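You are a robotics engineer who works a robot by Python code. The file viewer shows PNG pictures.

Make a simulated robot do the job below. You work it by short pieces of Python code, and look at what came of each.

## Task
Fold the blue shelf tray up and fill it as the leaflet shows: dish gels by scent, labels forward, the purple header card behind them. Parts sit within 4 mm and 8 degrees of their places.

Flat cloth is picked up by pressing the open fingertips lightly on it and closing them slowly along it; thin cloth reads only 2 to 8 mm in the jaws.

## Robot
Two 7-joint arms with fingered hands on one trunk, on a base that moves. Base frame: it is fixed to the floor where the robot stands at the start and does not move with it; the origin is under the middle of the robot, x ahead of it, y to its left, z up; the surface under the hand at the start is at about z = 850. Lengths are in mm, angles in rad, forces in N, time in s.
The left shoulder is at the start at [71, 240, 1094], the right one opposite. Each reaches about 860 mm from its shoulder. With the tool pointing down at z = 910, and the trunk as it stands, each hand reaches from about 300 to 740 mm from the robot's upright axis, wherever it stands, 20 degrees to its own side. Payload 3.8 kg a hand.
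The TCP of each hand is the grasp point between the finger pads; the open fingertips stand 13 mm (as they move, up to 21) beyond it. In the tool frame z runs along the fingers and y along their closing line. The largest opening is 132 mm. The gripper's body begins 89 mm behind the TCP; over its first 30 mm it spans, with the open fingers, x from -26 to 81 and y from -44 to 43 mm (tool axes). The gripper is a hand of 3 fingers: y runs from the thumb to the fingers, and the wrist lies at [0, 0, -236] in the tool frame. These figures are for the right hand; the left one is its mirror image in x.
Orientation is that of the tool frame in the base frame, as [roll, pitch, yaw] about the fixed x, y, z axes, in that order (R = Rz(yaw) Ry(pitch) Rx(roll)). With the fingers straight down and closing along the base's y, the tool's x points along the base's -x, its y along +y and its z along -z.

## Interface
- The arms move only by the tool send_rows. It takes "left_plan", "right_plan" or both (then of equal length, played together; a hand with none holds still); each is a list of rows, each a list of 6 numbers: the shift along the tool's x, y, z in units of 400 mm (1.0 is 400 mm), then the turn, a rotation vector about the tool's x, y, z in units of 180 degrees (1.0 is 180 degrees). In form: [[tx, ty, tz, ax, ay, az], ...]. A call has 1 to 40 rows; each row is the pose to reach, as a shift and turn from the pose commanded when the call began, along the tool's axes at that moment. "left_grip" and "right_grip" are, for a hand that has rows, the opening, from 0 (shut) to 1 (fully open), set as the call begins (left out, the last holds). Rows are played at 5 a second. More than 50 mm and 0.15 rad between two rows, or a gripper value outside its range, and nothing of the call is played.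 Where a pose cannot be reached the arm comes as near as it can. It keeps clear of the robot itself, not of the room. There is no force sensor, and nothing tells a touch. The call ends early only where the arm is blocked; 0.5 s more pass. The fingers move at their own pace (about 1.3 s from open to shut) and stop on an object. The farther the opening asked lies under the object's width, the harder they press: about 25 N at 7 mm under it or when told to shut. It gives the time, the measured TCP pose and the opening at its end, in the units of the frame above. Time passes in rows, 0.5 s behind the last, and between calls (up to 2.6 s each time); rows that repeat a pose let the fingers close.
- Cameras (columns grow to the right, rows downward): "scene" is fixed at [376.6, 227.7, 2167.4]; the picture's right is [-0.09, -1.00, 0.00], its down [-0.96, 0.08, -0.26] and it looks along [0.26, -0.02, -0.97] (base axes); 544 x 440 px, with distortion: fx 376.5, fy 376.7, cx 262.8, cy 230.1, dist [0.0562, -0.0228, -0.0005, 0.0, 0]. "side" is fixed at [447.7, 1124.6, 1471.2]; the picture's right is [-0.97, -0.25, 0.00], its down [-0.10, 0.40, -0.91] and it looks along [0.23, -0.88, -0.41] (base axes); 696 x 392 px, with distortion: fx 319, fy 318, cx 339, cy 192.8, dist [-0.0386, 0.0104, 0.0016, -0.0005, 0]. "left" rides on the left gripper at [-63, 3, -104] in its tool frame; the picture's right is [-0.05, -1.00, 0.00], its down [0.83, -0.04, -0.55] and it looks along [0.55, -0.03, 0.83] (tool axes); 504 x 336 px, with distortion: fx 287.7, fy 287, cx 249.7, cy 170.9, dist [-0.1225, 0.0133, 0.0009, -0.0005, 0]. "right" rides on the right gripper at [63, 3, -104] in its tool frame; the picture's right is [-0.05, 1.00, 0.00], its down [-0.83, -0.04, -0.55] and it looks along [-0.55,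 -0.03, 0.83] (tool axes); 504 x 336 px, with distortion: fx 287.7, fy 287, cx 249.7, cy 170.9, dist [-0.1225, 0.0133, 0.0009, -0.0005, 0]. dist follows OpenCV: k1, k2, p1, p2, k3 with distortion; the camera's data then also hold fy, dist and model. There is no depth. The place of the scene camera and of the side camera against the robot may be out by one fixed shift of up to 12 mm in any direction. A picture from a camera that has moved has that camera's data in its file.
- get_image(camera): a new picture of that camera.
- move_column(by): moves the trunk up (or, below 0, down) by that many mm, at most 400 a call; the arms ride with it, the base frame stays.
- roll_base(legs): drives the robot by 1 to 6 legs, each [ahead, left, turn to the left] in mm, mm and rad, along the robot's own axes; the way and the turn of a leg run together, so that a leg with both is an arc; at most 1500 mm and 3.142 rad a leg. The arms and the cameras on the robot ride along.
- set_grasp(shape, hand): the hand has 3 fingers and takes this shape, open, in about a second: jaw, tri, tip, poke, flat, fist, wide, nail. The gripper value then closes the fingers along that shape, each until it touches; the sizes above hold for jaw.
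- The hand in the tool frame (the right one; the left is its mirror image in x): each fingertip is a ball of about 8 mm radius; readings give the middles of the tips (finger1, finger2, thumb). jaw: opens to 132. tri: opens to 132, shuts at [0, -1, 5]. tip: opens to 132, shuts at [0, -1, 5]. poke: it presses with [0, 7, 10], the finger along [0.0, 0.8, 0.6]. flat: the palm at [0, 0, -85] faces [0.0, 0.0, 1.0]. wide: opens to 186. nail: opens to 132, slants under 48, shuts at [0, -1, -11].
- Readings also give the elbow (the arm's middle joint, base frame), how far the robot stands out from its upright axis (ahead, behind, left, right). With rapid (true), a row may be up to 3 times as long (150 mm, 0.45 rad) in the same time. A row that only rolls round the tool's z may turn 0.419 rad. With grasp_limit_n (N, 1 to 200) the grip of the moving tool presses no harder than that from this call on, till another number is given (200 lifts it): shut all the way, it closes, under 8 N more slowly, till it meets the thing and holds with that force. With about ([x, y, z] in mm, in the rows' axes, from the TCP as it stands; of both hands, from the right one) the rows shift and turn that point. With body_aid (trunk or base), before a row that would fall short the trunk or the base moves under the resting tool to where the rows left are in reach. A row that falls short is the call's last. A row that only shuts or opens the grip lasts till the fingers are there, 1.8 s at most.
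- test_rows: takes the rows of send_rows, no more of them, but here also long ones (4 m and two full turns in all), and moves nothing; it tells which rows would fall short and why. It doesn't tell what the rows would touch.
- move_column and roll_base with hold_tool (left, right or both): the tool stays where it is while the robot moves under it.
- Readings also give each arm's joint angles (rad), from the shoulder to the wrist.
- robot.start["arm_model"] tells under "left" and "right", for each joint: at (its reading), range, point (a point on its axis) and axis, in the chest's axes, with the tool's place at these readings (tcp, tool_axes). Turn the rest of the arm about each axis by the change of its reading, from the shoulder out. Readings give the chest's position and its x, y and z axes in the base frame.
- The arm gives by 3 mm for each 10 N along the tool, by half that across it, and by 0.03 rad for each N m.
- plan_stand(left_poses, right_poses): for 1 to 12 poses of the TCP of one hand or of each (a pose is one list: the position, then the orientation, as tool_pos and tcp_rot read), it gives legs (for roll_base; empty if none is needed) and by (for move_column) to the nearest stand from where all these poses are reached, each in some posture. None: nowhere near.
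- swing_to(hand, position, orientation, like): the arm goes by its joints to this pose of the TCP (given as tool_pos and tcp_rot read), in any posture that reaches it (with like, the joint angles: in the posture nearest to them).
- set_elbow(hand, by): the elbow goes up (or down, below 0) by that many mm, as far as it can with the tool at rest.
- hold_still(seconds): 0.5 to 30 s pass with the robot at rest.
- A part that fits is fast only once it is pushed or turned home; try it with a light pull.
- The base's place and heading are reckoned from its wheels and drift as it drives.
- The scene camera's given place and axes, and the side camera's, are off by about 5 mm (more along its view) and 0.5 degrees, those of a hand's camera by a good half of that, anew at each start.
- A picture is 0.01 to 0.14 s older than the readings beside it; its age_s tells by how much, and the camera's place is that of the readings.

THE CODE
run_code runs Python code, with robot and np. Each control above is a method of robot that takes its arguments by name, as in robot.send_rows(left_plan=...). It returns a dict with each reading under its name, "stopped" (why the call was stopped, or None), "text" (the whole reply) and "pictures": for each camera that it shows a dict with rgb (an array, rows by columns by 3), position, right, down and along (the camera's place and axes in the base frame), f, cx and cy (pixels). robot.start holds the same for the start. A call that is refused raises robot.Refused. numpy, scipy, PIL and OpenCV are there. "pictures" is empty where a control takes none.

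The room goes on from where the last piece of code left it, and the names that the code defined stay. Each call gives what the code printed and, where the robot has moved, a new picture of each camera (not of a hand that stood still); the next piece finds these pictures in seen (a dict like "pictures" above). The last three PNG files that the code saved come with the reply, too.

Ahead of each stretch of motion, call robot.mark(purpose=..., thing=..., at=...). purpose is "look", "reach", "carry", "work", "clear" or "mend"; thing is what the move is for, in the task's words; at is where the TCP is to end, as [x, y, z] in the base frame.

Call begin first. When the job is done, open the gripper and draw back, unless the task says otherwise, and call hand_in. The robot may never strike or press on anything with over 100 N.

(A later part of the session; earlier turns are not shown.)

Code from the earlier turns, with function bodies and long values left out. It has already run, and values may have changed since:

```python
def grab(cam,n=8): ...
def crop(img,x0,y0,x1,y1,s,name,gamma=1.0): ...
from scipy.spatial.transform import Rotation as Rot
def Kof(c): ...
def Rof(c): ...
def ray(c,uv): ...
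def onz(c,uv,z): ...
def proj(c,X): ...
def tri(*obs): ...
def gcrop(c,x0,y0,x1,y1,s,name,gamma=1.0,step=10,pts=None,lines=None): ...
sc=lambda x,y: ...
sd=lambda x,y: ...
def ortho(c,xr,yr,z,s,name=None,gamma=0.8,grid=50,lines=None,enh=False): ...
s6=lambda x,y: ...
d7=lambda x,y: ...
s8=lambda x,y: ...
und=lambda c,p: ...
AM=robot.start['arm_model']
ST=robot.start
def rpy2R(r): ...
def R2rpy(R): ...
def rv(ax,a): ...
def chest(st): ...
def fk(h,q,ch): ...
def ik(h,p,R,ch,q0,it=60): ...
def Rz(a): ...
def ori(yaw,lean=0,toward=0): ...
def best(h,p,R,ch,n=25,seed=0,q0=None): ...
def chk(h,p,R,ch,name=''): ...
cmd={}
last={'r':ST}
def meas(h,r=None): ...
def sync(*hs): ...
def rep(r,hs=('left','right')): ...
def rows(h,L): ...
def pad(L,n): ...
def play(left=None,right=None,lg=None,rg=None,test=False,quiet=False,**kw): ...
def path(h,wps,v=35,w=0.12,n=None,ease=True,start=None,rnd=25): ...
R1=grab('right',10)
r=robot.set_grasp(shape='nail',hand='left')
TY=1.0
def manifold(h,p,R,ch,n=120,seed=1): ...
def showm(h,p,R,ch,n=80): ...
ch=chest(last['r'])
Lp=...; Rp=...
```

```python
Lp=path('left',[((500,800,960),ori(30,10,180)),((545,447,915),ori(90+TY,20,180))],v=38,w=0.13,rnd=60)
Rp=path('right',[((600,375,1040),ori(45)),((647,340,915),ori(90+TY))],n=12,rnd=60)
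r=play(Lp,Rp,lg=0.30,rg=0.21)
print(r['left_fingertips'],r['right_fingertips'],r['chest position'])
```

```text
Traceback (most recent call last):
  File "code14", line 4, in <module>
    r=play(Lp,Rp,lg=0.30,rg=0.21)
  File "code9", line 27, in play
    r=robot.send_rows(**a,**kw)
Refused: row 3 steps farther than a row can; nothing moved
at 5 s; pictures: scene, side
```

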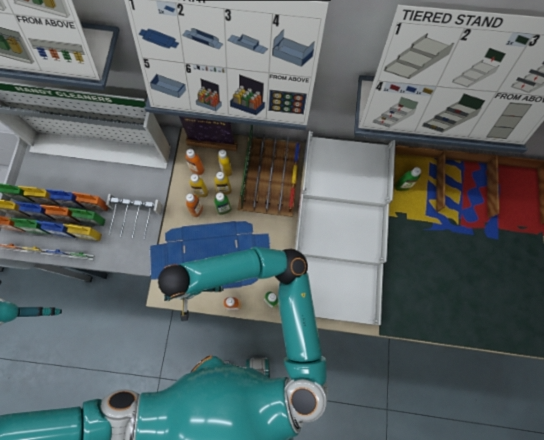

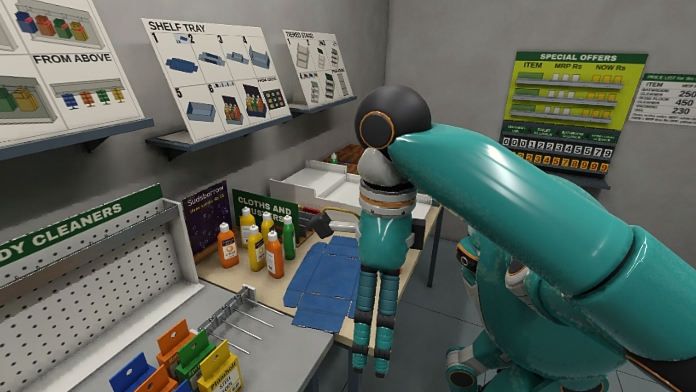

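```python
def steps(h,L):
    W=[cmd[h]]+L
    return max(np.linalg.norm(b[0]-a[0]) for a,b in zip(W[:-1],W[1:])),max(Rot.from_matrix(a[1].T@b[1]).magnitude() for a,b in zip(W[:-1],W[1:]))
Rp=path('right',[((600,375,1040),ori(45)),((647,340,915),ori(90+TY))],n=14,rnd=60)
print(steps('left',Lp),steps('right',Rp))
t=play(Lp,Rp,test=True)
if t['text'].startswith('every'):
    r=play(Lp,Rp,lg=0.30,rg=0.21)
    print(r['left_fingertips'],r['right_fingertips'],r['chest position'])
```

```text
(np.float64(37.6213032774676), 0.11296652809287451) (np.float64(22.41712682614486), 0.13036622596722844)
every row is in reach
left fingertips at the last pose, as now bent (base frame): [[477.0, 456.0, 885.0], [477.0, 432.0, 885.0], [617.0, 447.0, 937.0]]
right fingertips at the last pose, as now bent (base frame): [[573.0, 327.0, 910.0], [573.0, 351.0, 910.0], [722.0, 342.0, 911.0]]
t 8.8 stopped None
  left [543.6 444.4 917.1] err [-1.4 -2.6  2.1] rot [-0.1 -0.2 -0.2] gap 39.5 q [1.8, 0.91, -1.1, 2.33, -1.83, 1.74, 1.77] elb [500.4, 740.0, 1108.0]
  right [647.5 341.3 914.7] err [ 0.5  1.3 -0.3] rot [ 0.1  0.1 -0. ] gap 28.4 q [1.93, 0.73, -1.21, 1.57, 1.62, -1.66, -1.88] elb [529.7, 66.1, 1125.6]
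[[-12.5, 28.5, -11.0], [12.9, 28.2, -10.8], [0.2, -28.7, -12.0]] [[12.0, 21.4, 5.2], [-12.5, 21.1, 5.5], [0.8, -21.2, 3.4]] [167.1, 367.7, 1100.3]
at 9 s; pictures: scene, right, left, side
```

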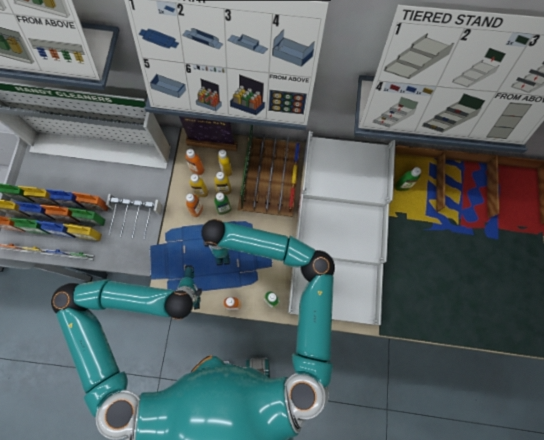

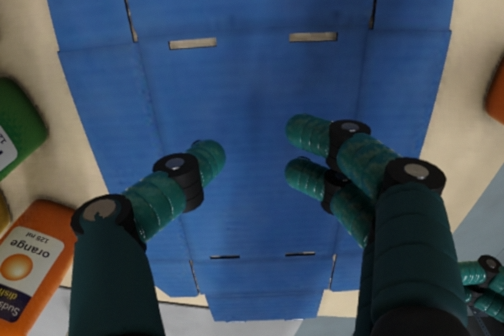

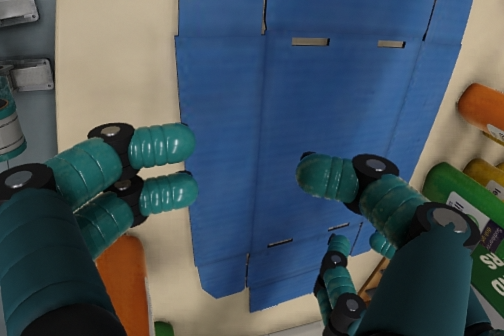

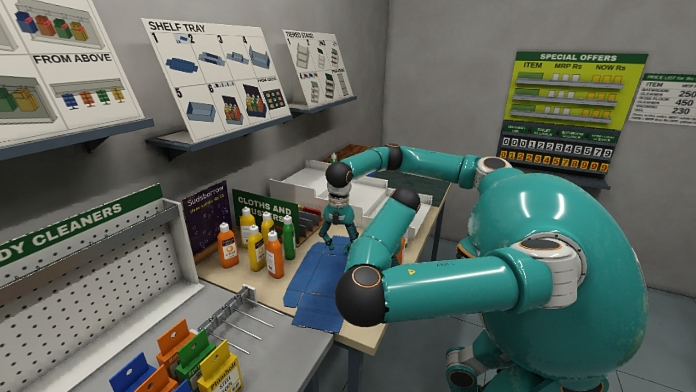

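```python
R2=grab('right',8); L2=grab('left',8)
gcrop(L2,0,0,504,336,2.8,'a.png',0.6,step=20)
gcrop(R2,0,0,504,336,2.8,'b.png',0.6,step=20)
gcrop(L2,40,100,400,260,4,'c.png',0.5,step=20)
```

```text
at 9 s; pictures: a.png, b.png, c.png
```

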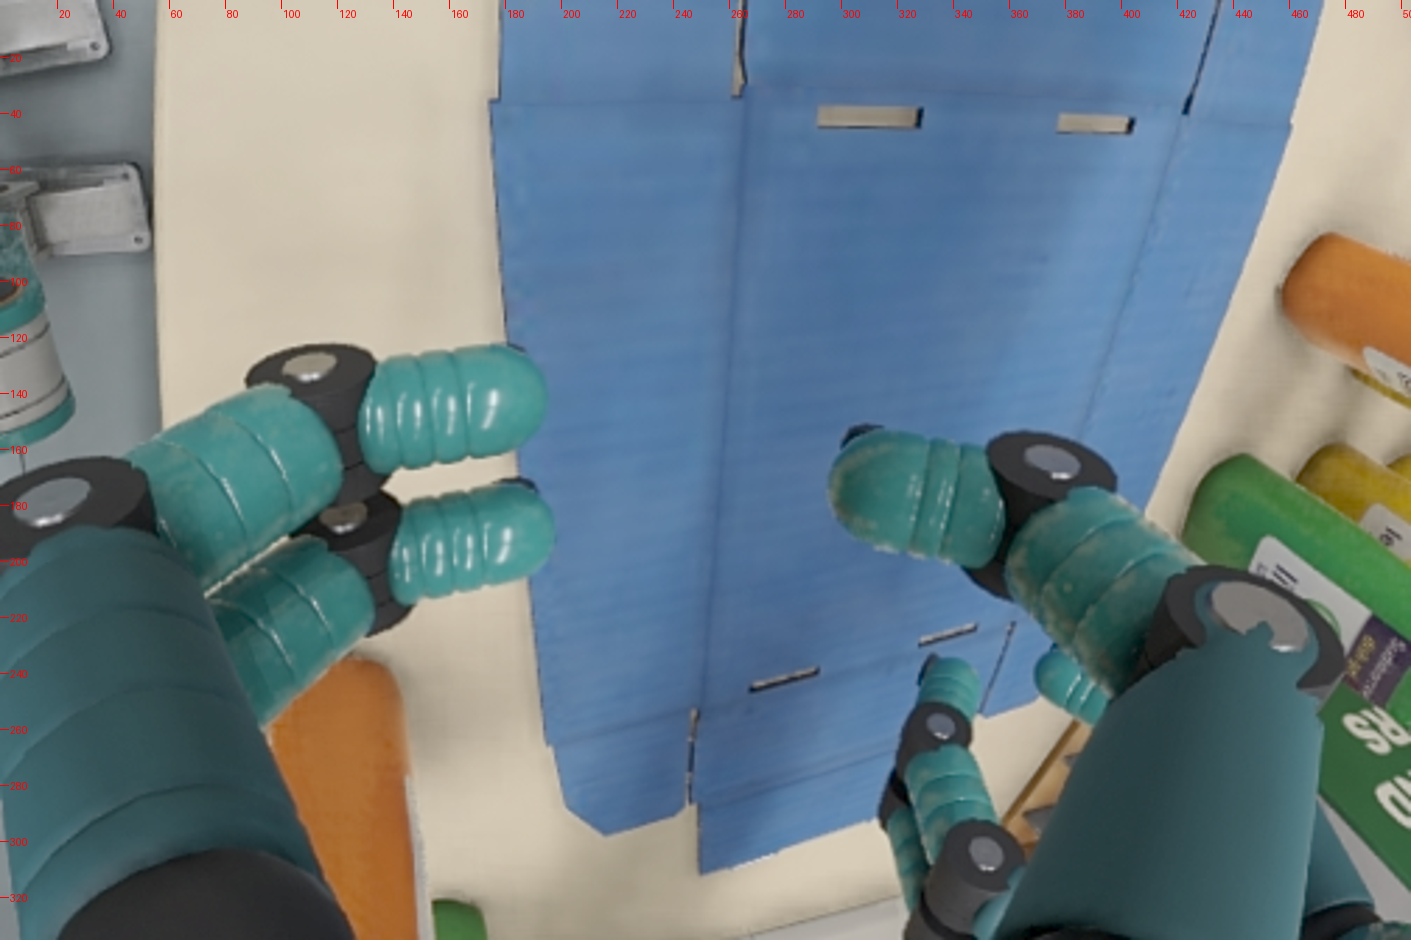

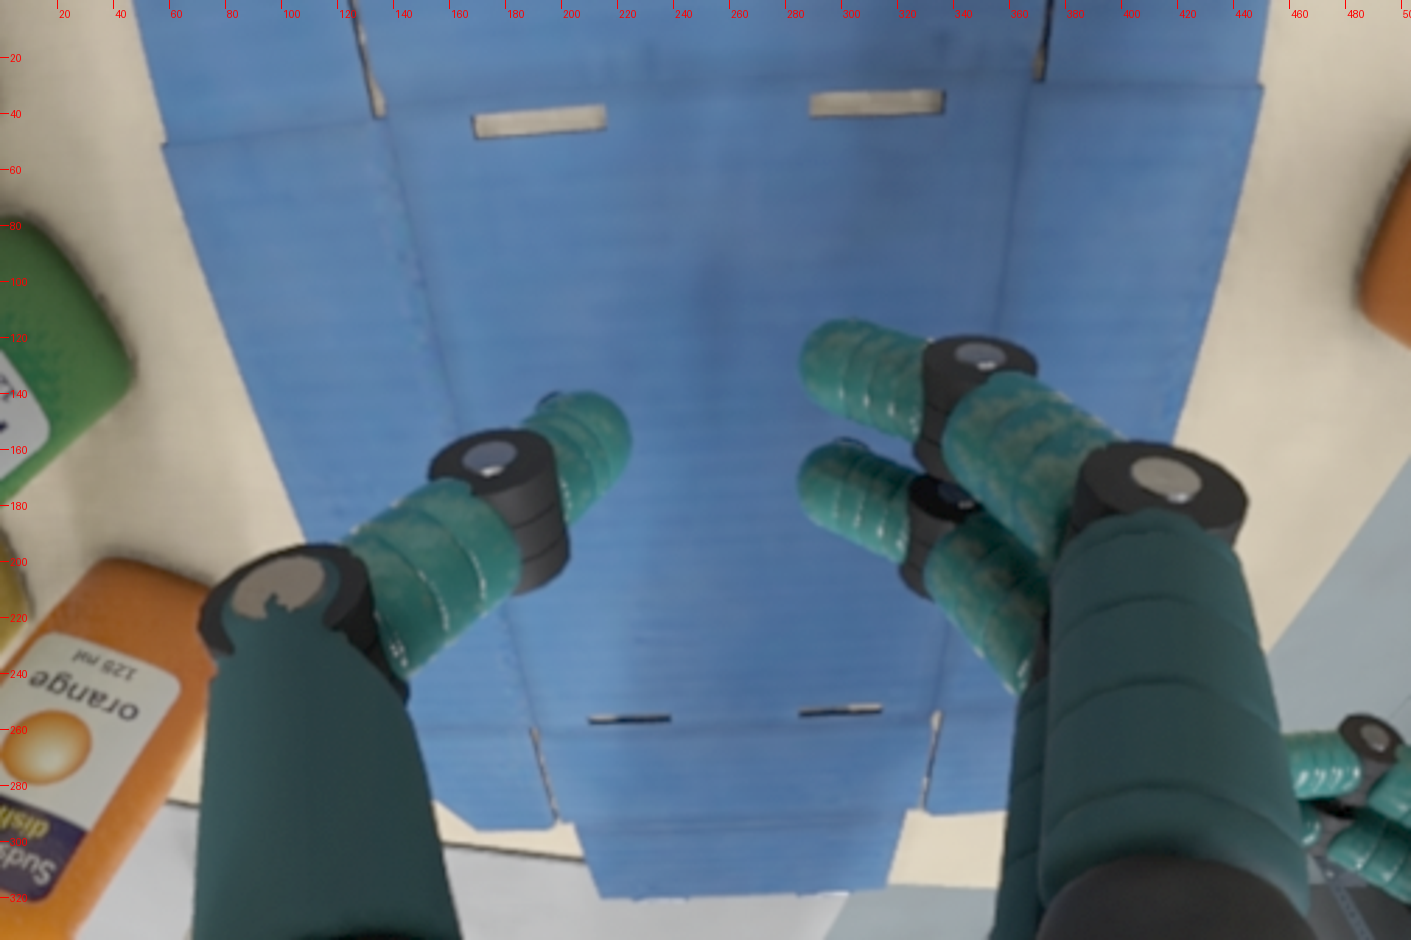

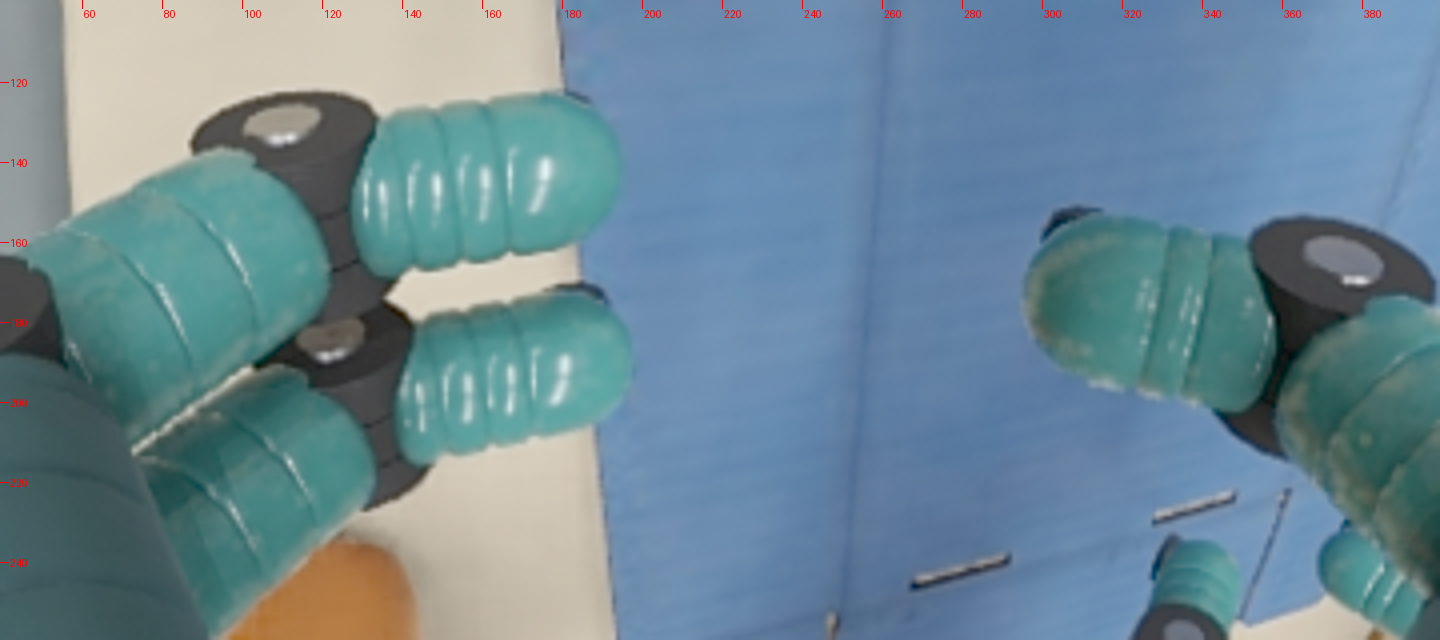

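```python
def toolcam(c,h,r=None):
    p,R=meas(h,r); d=dict(c); d['position']=R.T@(c['position']-p)
    for k in ('right','down','along'): d[k]=R.T@c[k]
    return d
def onx(c,uv,x):
    o,d=ray(c,uv); return o+d*(x-o[0])/d[0]
LT=toolcam(L2,'left'); RT=toolcam(R2,'right'); print(LT['position'],RT['position'])
print('tips proj L',proj(LT,last['r']['left_fingertips'])); print('tips proj R',proj(RT,last['r']['right_fingertips']))
for n,uv,x in [('DIP1',(109.5,130.3),-22),('DIP2',(121.5,184),2.5),('PIP1',(17.5,178),-23),('tDIP',(374.8,164),-10.5),('tPIP',(449.5,220.5),-12),('ball1',(176.5,141),-12.5),('ball2',(181.5,188.5),12.9),('ballT',(315,174),0.2)]:
    print(n,onx(LT,uv,x))
for n,uv,x in [('DIP1',(349.5,126),22),('DIP2',(341,176),-2.5),('PIP1',(416,170.5),23),('tDIP',(174.5,163),10.5),('ball1',(302,130),12),('ball2',(299.5,173),-12.5),('ballT',(208,156),0.8)]:
    print(n,onx(RT,uv,x))
f=lambda x,y,s=2.8:((x+.5)/s-.5,(y+.5)/s-.5)
f1=lambda x,y:((x+.5)/3.5-.5+60,(y+.5)/3.5-.5)
obs={'sFL':[(R1,f1(853,488)),(R2,f(840,710)),(L2,f(870,117))],'sBL':[(R1,f1(845,638)),(R2,f(629,719)),(L2,f(1096,124))],
'sFR':[(R1,f1(365,513)),(R2,f(877,103)),(L2,f(784,679))],'sBR':[(R1,f1(402,659)),(R2,f(539,122)),(L2,f(947,634))],
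'wFR':[(R1,f1(302,299)),(R2,f(1264,85)),(L2,f(545,746))],'wBR':[(R1,f1(433,803)),(R2,f(161,146))],'wFL':[(R1,f1(874,262)),(L2,f(489,99))],'wBL':[(R1,f1(846,786)),(L2,f(1292,126))],
'eBL':[(R1,f1(1116,673)),(R2,f(601,900))],'eFL':[(R1,f1(1176,412)),(R2,f(887,888))],'eFR':[(R1,f1(60,475)),(L2,f(700,875))]}
for k,o in obs.items():
    print(k,*tri(*o),'| right only',tri(*o[:2])[0])
```

```text
[ -61.1    2.3 -105.5] [  62.     3.  -105.1]
tips proj L [[172.1 134.8]
 [178.7 189.2]
 [320.3 171.7]]
tips proj R [[299.9 122.5]
 [297.  171. ]
 [201.4 152.6]]
DIP1 [-22.   43.2 -28. ]
DIP2 [  2.5  46.2 -22.6]
PIP1 [-23.   54.4 -55.7]
tDIP [-10.5 -44.5 -21.8]
tPIP [-12. -55. -52.]
ball1 [-12.5  25.8 -15.7]
ball2 [ 12.9  27.1 -10.2]
ballT [  0.2 -26.2 -13.8]
DIP1 [ 22.   33.3 -21. ]
DIP2 [ -2.5  35.2 -14.2]
PIP1 [ 23.   41.5 -49.3]
tDIP [ 10.5 -26.  -20.2]
ball1 [12.  21.2 -2. ]
ball2 [-12.5  22.    3.7]
ballT [  0.8 -17.9   0.2]
sFL [608.5 479.6 852.1] [2.5, 0.2, 2.3] | right only [609.4 479.8 852.9]
sBL [675.5 480.6 852.5] [2.4, 0.6, 1.8] | right only [676.  480.6 853.6]
sFR [610.7 301.8 854.8] [1.6, 1.6, 2.8] | right only [612.  302.2 856.1]
sBR [676.9 303.3 855.3] [2.3, 0.8, 2.8] | right only [677.  303.8 858.5]
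wFR [529.7 296.5 854. ] [1.9, 2.1, 3.3] | right only [531.7 296.7 854.6]
wBR [755.9 302.2 858.9] [1.6, 1.6] | right only [755.9 302.2 858.9]
wFL [524.3 482.1 861.1] [1.9, 1.9] | right only [524.3 482.1 861.1]
wBL [762.  486.1 849.2] [2.1, 2.1] | right only [762.  486.1 849.2]
eBL [698.7 596.5 852.6] [2.4, 2.4] | right only [698.7 596.5 852.6]
eFL [582.1 595.3 851.2] [2.1, 2.1] | right only [582.1 595.3 851.2]
eFR [587.2 188.9 856.3] [2.1, 2.1] | right only [587.2 188.9 856.3]
at 9 s; pictures: none, as the robot has not moved
```

```python
print(robot.get_image(camera='left').keys())
MOUNT={}
for h in ('left','right'):
    T=toolcam(ST['pictures'][h],h,ST); MOUNT[h]=(np.array([63. if h=='right' else -63.,3,-104]),Rof(T)); print(T['position'],np.round(Rof(T),4).tolist())
T=toolcam(R1,'right',robot.start) 
def tool_from_cam(c,h):
    R=Rof(c).T@MOUNT[h][1]; return c['position']-R@MOUNT[h][0],R
for h,c in (('left',L2),('right',R2)):
    p,R=tool_from_cam(c,h); print(h,p,p-cmd[h][0],np.degrees(Rot.from_matrix(R@cmd[h][1].T).as_rotvec()))
def tcam(h,c):
    d=dict(c); d['position']=MOUNT[h][0]; d['right'],d['down'],d['along']=MOUNT[h][1]; return d
def ballout(c,X,rad):
    v=np.array(X,float)-c['position']; D=np.linalg.norm(v); v/=D; a=np.cross(v,[0.3,0.5,0.1]); a/=np.linalg.norm(a); b=np.cross(v,a)
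    t=np.linspace(0,2*np.pi,40); rr=rad*np.sqrt(1-(rad/D)**2)
    return proj(c,np.array(X)-v*rad**2/D+rr*(np.outer(np.cos(t),a)+np.outer(np.sin(t),b)))
LT=tcam('left',L2); RT=tcam('right',R2)
gcrop(L2,130,105,360,225,6,'a.png',0.6,lines=[ballout(LT,X,8) for X in last['r']['left_fingertips']])
gcrop(R2,160,95,350,205,7,'b.png',0.6,lines=[ballout(RT,X,8) for X in last['r']['right_fingertips']])
```

```text
dict_keys(['stopped', 'text', 'taken', 'pictures'])
[ -61.4    2.3 -106.1] [[-0.0526, -0.9986, 0.0005], [0.8314, -0.0441, -0.5539], [0.5532, -0.0287, 0.8326]]
[  62.8    2.4 -104.1] [[-0.0507, 0.9987, 0.0022], [-0.8303, -0.0409, -0.5559], [-0.555, -0.03, 0.8313]]
left [543.6 442.3 918.9] [-1.4 -4.7  3.9] [-0.2 -0.2 -0.2]
right [647.3 342.  915.5] [0.3 2.  0.5] [-0.1  0.3 -0.2]
at 9 s; pictures: a.png, b.png
```

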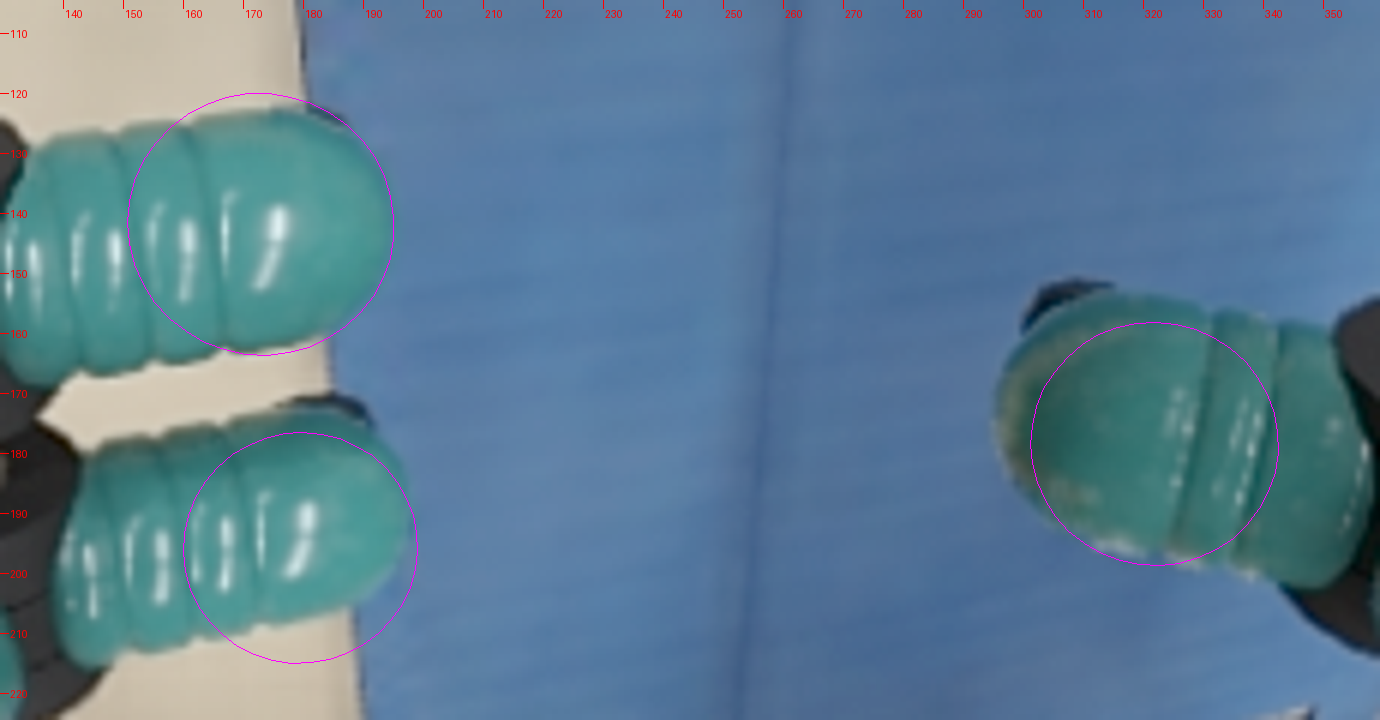

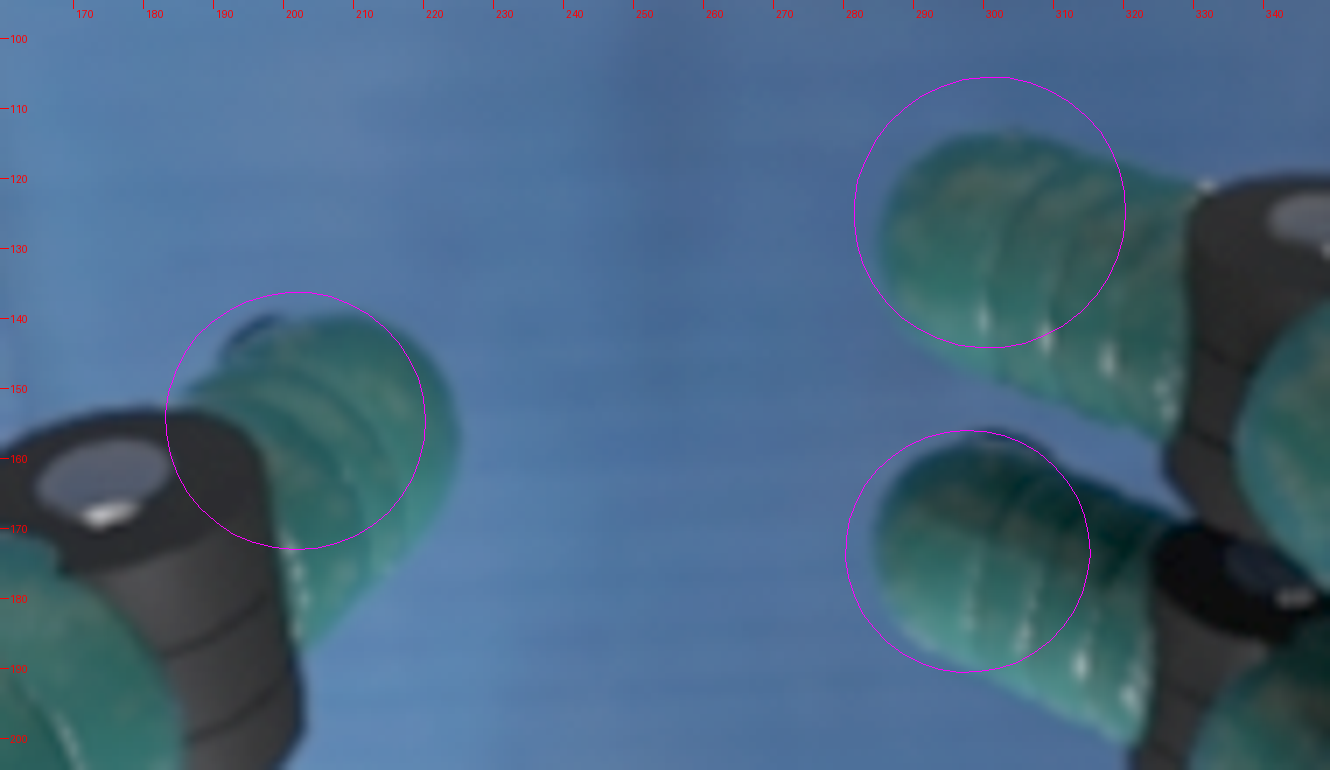

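```python
cmd['left']=(meas('left')[0],cmd['left'][1]); cmd['right']=(meas('right')[0],cmd['right'][1])
robot.mark(purpose='reach',thing='floor and front wall of the blue shelf tray',at=[646,342,863])
Rh=ori(90+TY); Rl=ori(90+TY,20,180)
Rp=path('right',[((646,342,872),Rh)],n=4,ease=False)+[(np.array([646,342,z],float),Rh) for z in (868,865,863)]
Lp=path('left',[((546,445,870),Rl)],n=6)
r=play(Lp,Rp); print(r['right_fingertips'])
```

```text
t 10.4 stopped None
  left [548.2 446.  869.3] err [ 2.2  1.  -0.7] rot [ 0.1 -0.3 -0.2] gap 39.5 q [1.71, 0.89, -1.18, 2.32, -1.98, 1.69, 1.77] elb [499.3, 743.6, 1076.8]
  right [646.3 341.9 867.3] err [ 0.3 -0.1  4.3] rot [ 0.1  0.1 -0. ] gap 27.9 q [1.86, 0.72, -1.26, 1.58, 1.56, -1.58, -1.87] elb [531.8, 64.1, 1102.8]
[[12.0, 21.4, 5.2], [-12.5, 21.1, 5.5], [0.8, -21.2, 3.4]]
at 10 s; pictures: scene, right, left, side
```

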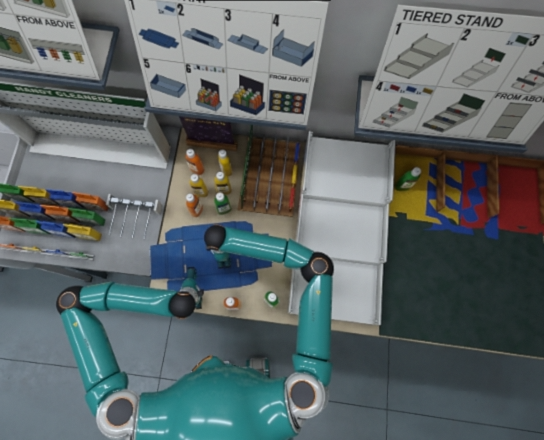

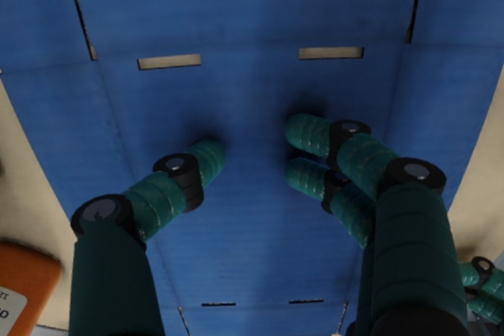

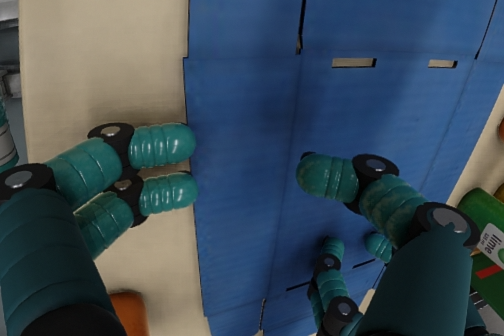

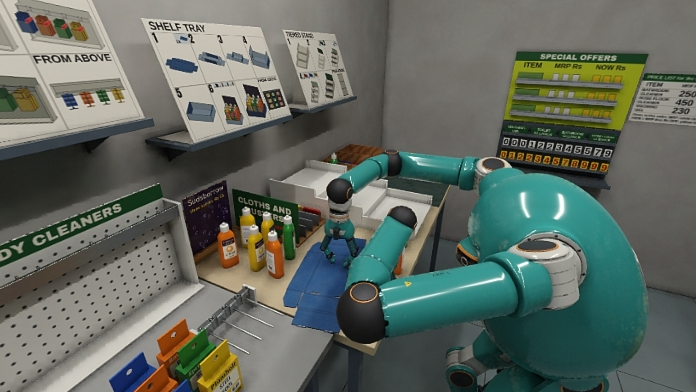

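```python
R3=grab('right',6); L3=grab('left',6)
def W(x,y,z): return np.array([x,y,z],float)
Lp=[(W(546,445,z),Rl) for z in (866,863,861,859.5)]
r=play(Lp); print(r['left_fingertips'], r['right_tool_pos'])
L4=grab('left',6); R4=grab('right',6)
gcrop(L4,60,40,330,260,5,'a.png',0.6,step=20)
gcrop(R4,424,230,504,336,9,'b.png',0.5,step=20)
```

```text
t 11.6 stopped None
  left [548.1 447.3 857.7] err [ 2.1  2.3 -1.8] rot [ 0.1 -0.2 -0.2] gap 39.5 q [1.69, 0.89, -1.2, 2.32, -2.02, 1.68, 1.76] elb [499.8, 740.5, 1068.1]
[[-12.5, 28.5, -11.0], [12.9, 28.2, -10.8], [0.2, -28.7, -12.0]] [646.2, 341.9, 867.6]
at 12 s; pictures: scene, left, side, a.png, b.png
```

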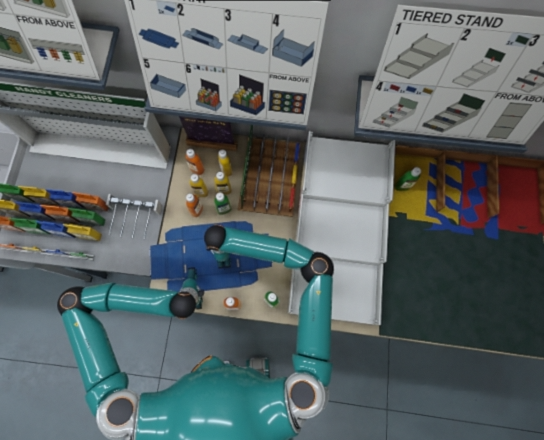

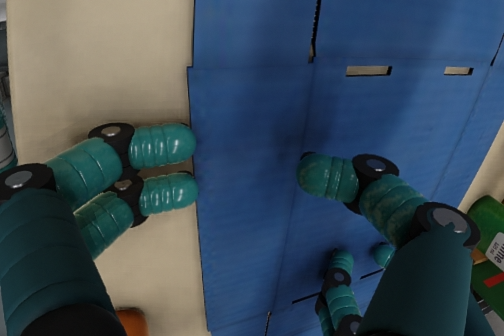

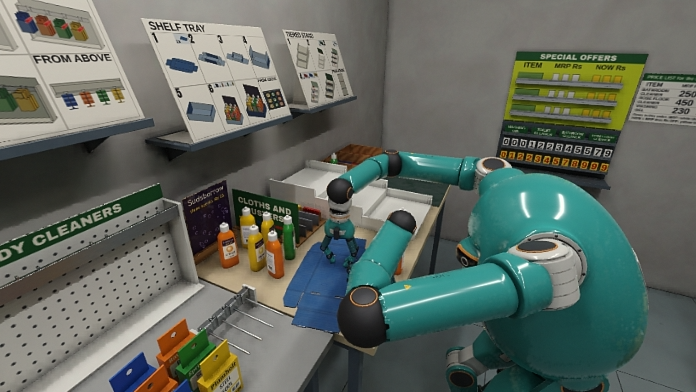

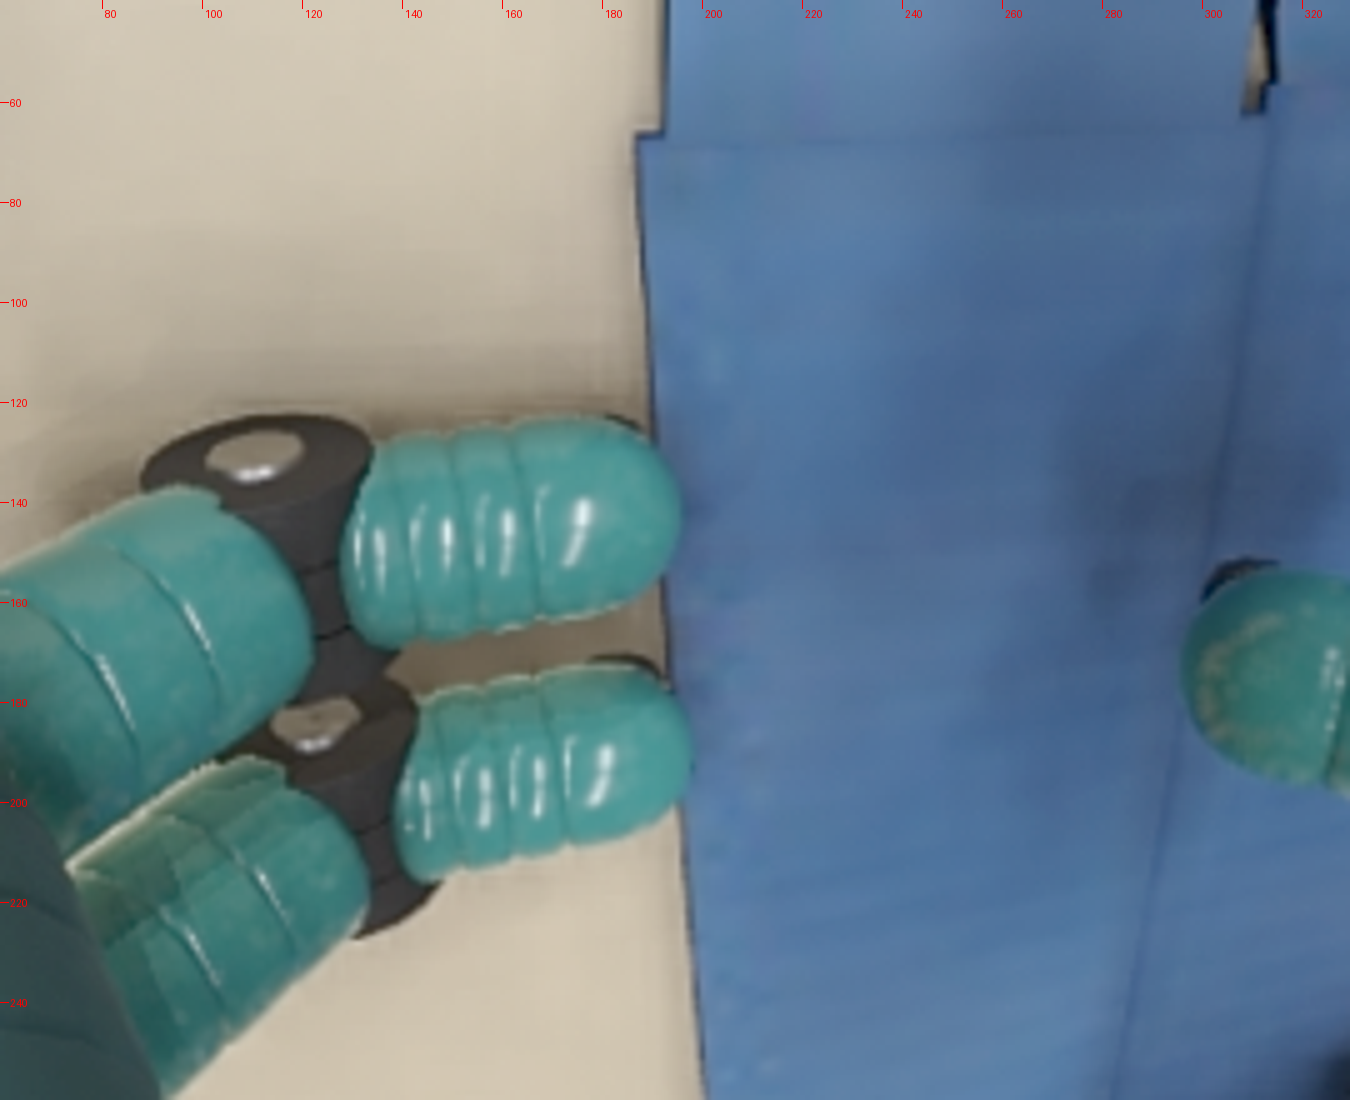

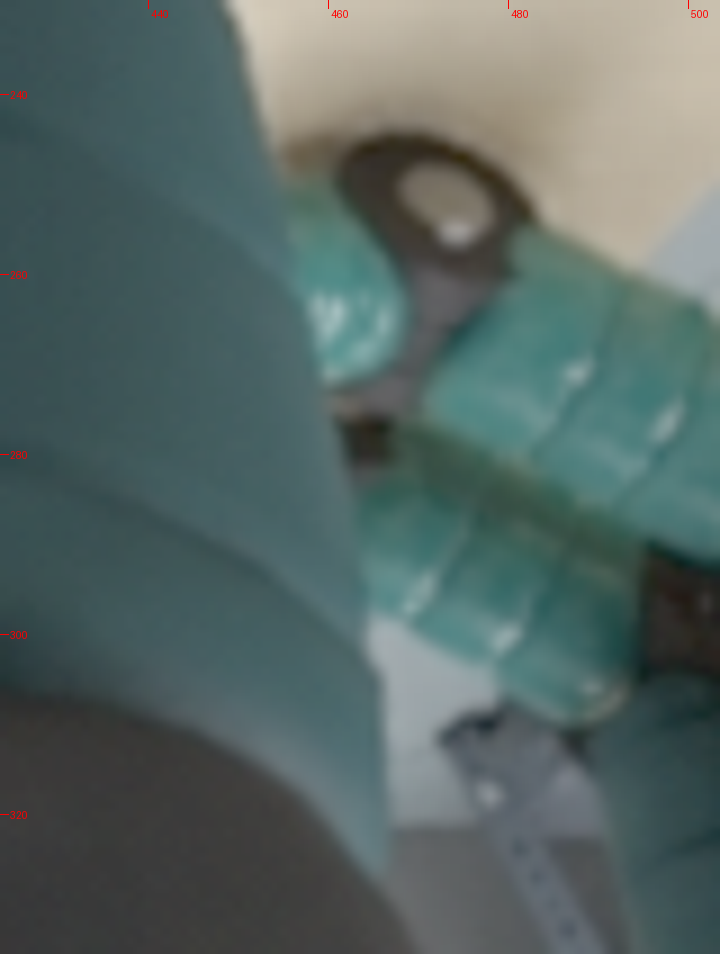

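```python
Lp=[(W(545,445,858),Rl),(W(544.5,445,856.5),Rl)]
r=play(Lp); print(r['left_fingertips'], r['right_tool_pos'])
L5=grab('left',6)
gcrop(L5,60,40,330,260,5,'a.png',0.6,step=20)
for c in (L2,L3,L4,L5): print(tool_from_cam(c,'left')[0], c['position'])
```

```text
t 12.5 stopped None
  left [546.5 445.6 856.3] err [ 2.   0.6 -0.2] rot [-0.   0.1 -0.2] gap 39.0 q [1.68, 0.89, -1.2, 2.32, -2.01, 1.68, 1.76] elb [496.9, 744.9, 1068.0]
[[-12.7, 27.1, -12.1], [11.8, 26.5, -10.6], [0.2, -28.7, -12.0]] [646.4, 341.9, 867.2]
[543.6 442.3 918.9] [ 504.2  505.7 1014.9]
[548.1 444.3 870. ] [508.5 507.5 966.1]
[546.4 444.8 856.8] [507.1 508.  953. ]
[545.8 444.8 857.3] [506.9 508.2 953.6]
at 12 s; pictures: scene, right, side, a.png
```

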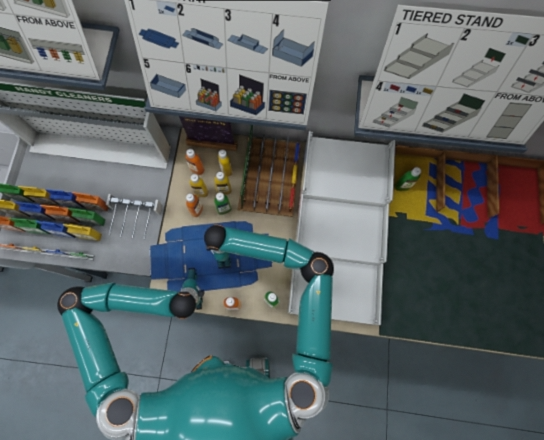

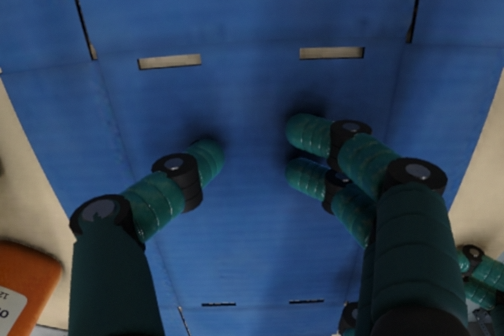

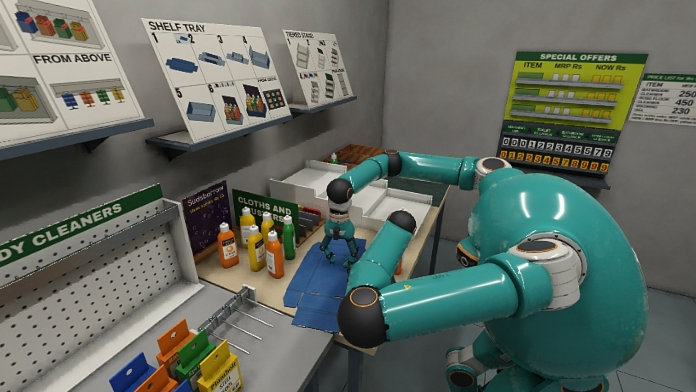

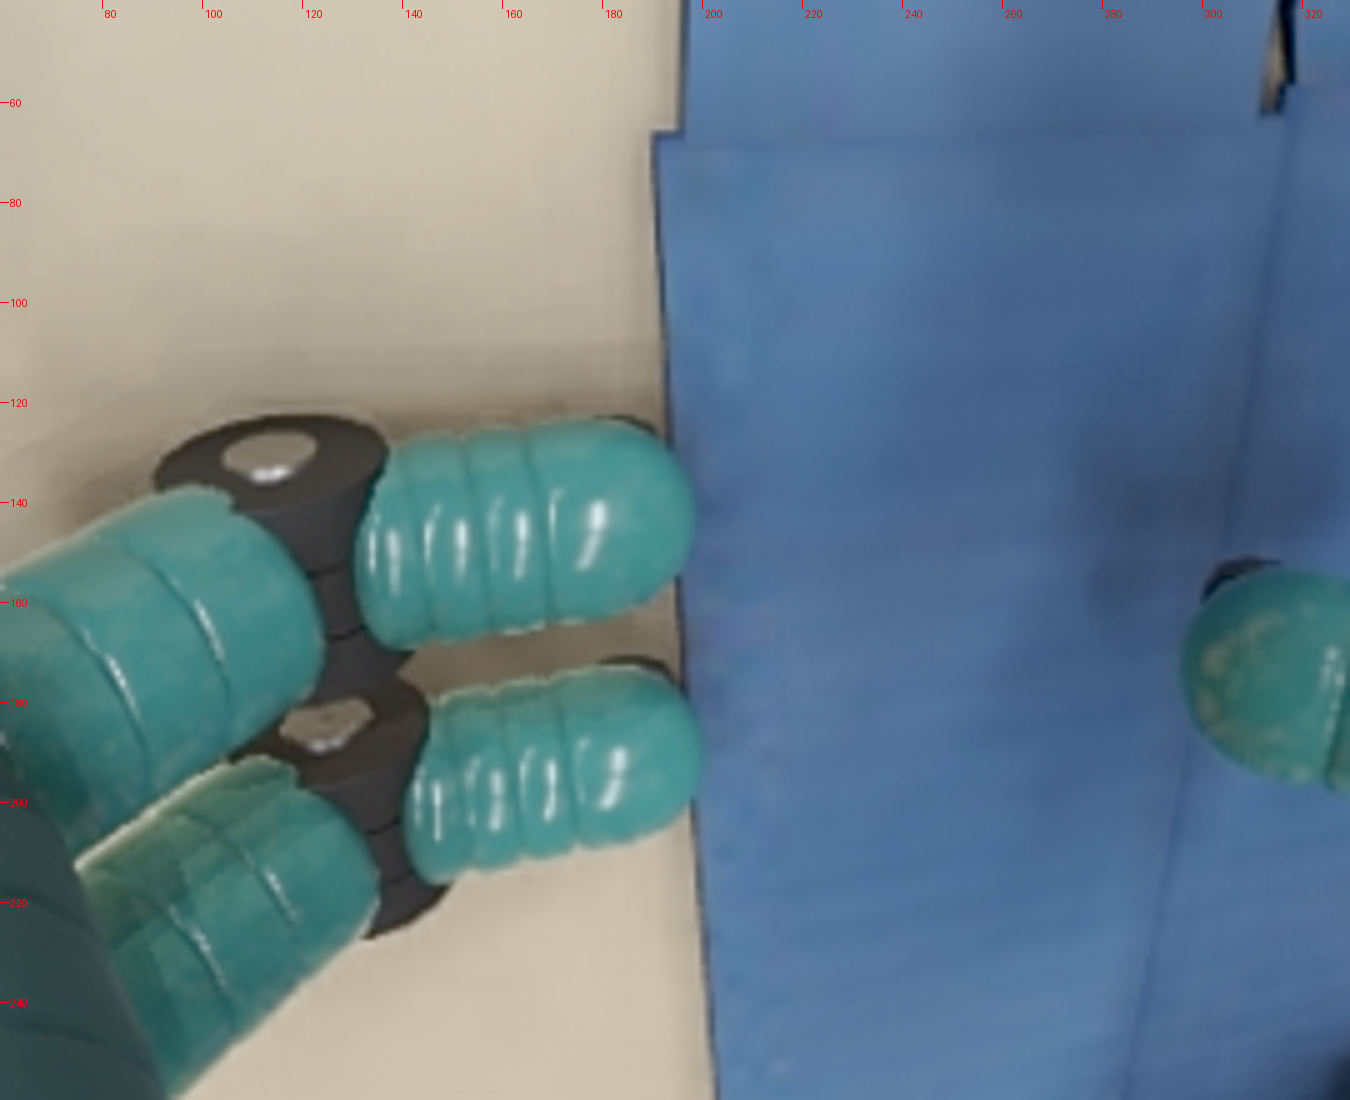

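```python
robot.mark(purpose='work',thing='front wall of the blue shelf tray',at=[552,445,857])
Lp=[(W(x,445,856.5),Rl) for x in (546.5,548.5,550.5,552.5)]
r=play(Lp); print(r['left_fingertips'], r['right_tool_pos'])
L6=grab('left',6)
gcrop(L6,60,40,330,260,5,'a.png',0.6,step=20)
```

```text
t 13.8 stopped None
  left [550.5 447.1 856.4] err [-2.   2.1 -0.1] rot [ 0.   0.5 -0.5] gap 41.4 q [1.69, 0.89, -1.2, 2.3, -2.0, 1.67, 1.74] elb [498.1, 741.5, 1069.8]
[[-12.2, 29.1, -11.1], [12.0, 29.4, -10.8], [0.2, -28.7, -12.0]] [646.2, 342.1, 867.8]
at 14 s; pictures: scene, right, left, side, a.png
```

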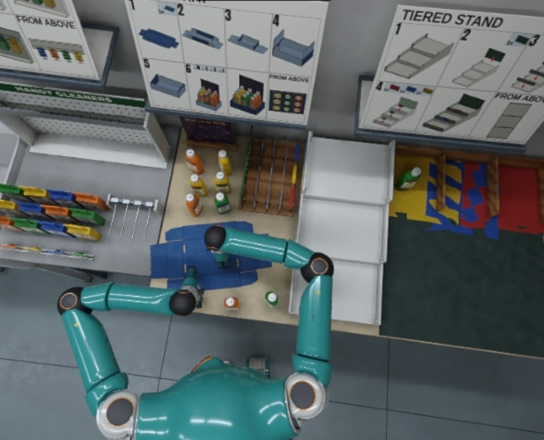

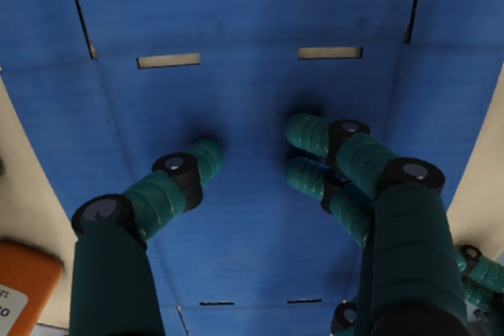

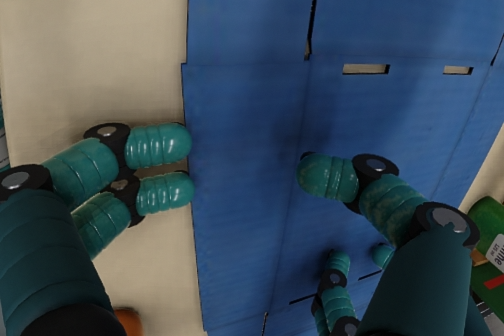

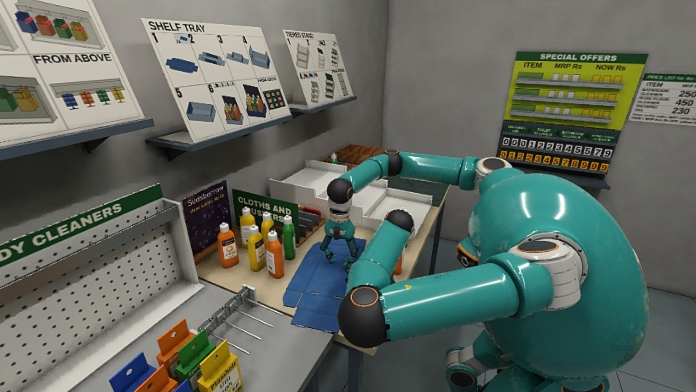

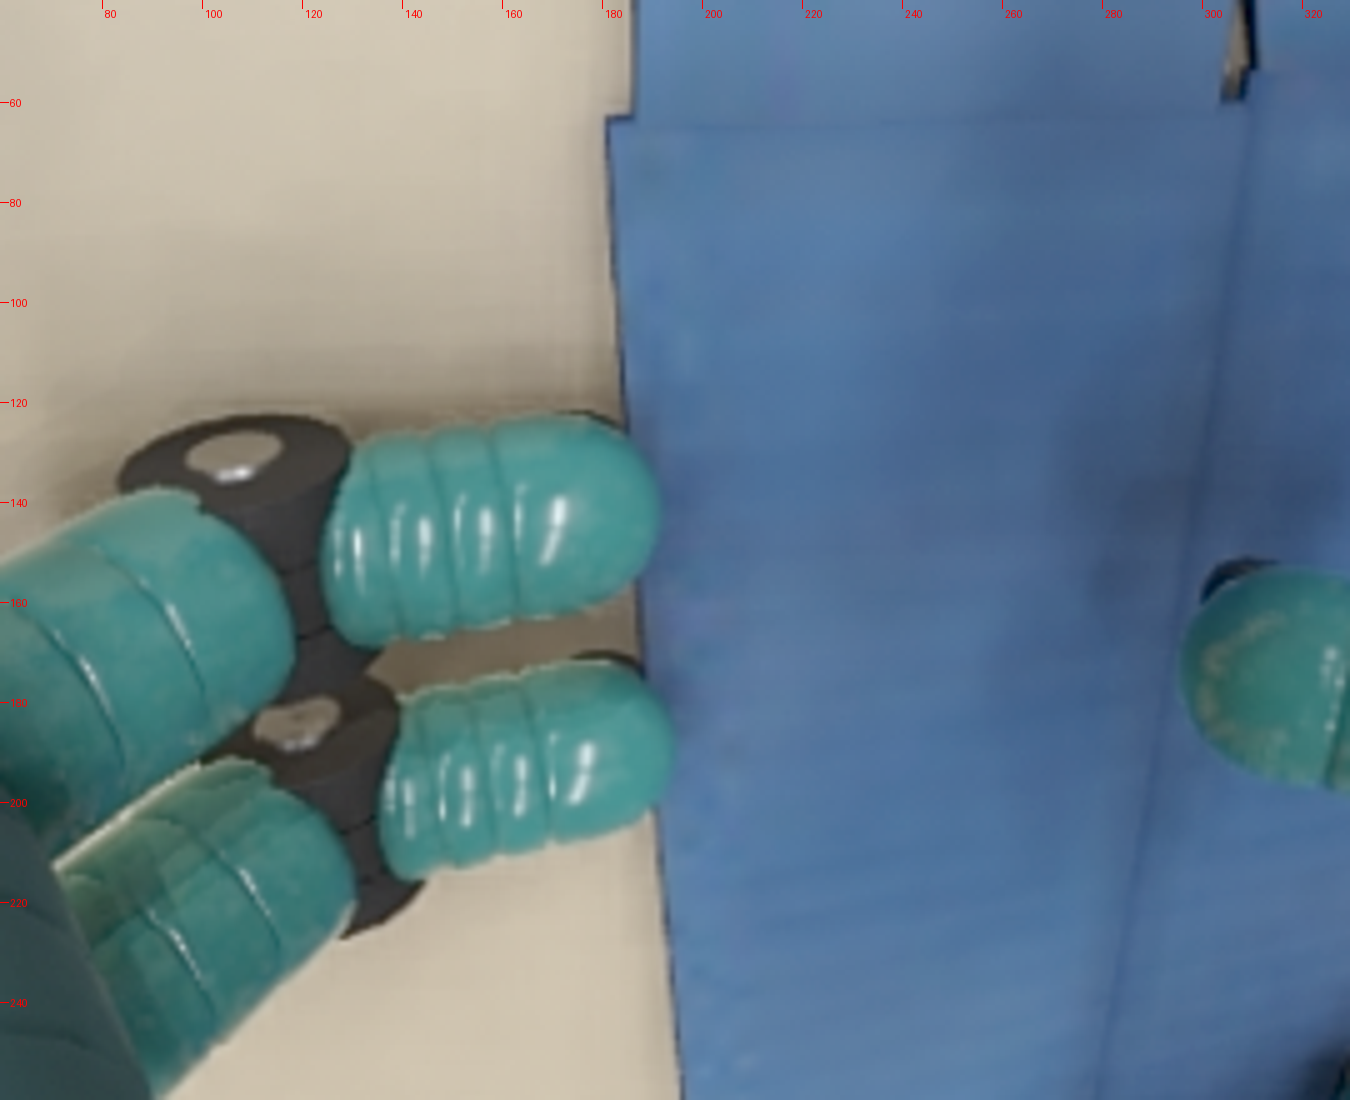

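```python
def arc(P0,dirv,th,Rw=52.,slack=0.):
    """TCP that carries an edge (at P0 when flat) round a crease Rw away along dirv"""
    t=np.radians(th); d=np.array(dirv,float); return P0+d*(Rw-(Rw+slack)*np.cos(t))+W(0,0,(Rw+slack)*np.sin(t))
ux=W(np.cos(np.radians(TY)),np.sin(np.radians(TY)),0)
PF=W(552.5,445,858)
robot.mark(purpose='work',thing='front wall of the blue shelf tray',at=list(arc(PF,ux,110)))
Lp=[(arc(PF,ux,t,slack=min(1.5,t/10)),Rl) for t in (2,6,12,19,27,35)]
r=play(Lp); print(r['left_fingertips'], r['right_tool_pos'])
L7=grab('left',4)
gcrop(L7,60,40,330,260,4,'a.png',0.6,step=20)
```

```text
t 15.5 stopped None
  left [561.4 447.  886.6] err [ 0.7  1.9 -2.1] rot [ 0.1 -0.3 -0.3] gap 38.7 q [1.74, 0.91, -1.16, 2.28, -1.93, 1.68, 1.71] elb [501.4, 743.2, 1091.4]
[[-11.5, 27.8, -11.1], [12.3, 26.9, -10.9], [0.2, -28.7, -12.0]] [646.6, 342.4, 867.1]
at 15 s; pictures: scene, right, left, side, a.png
```

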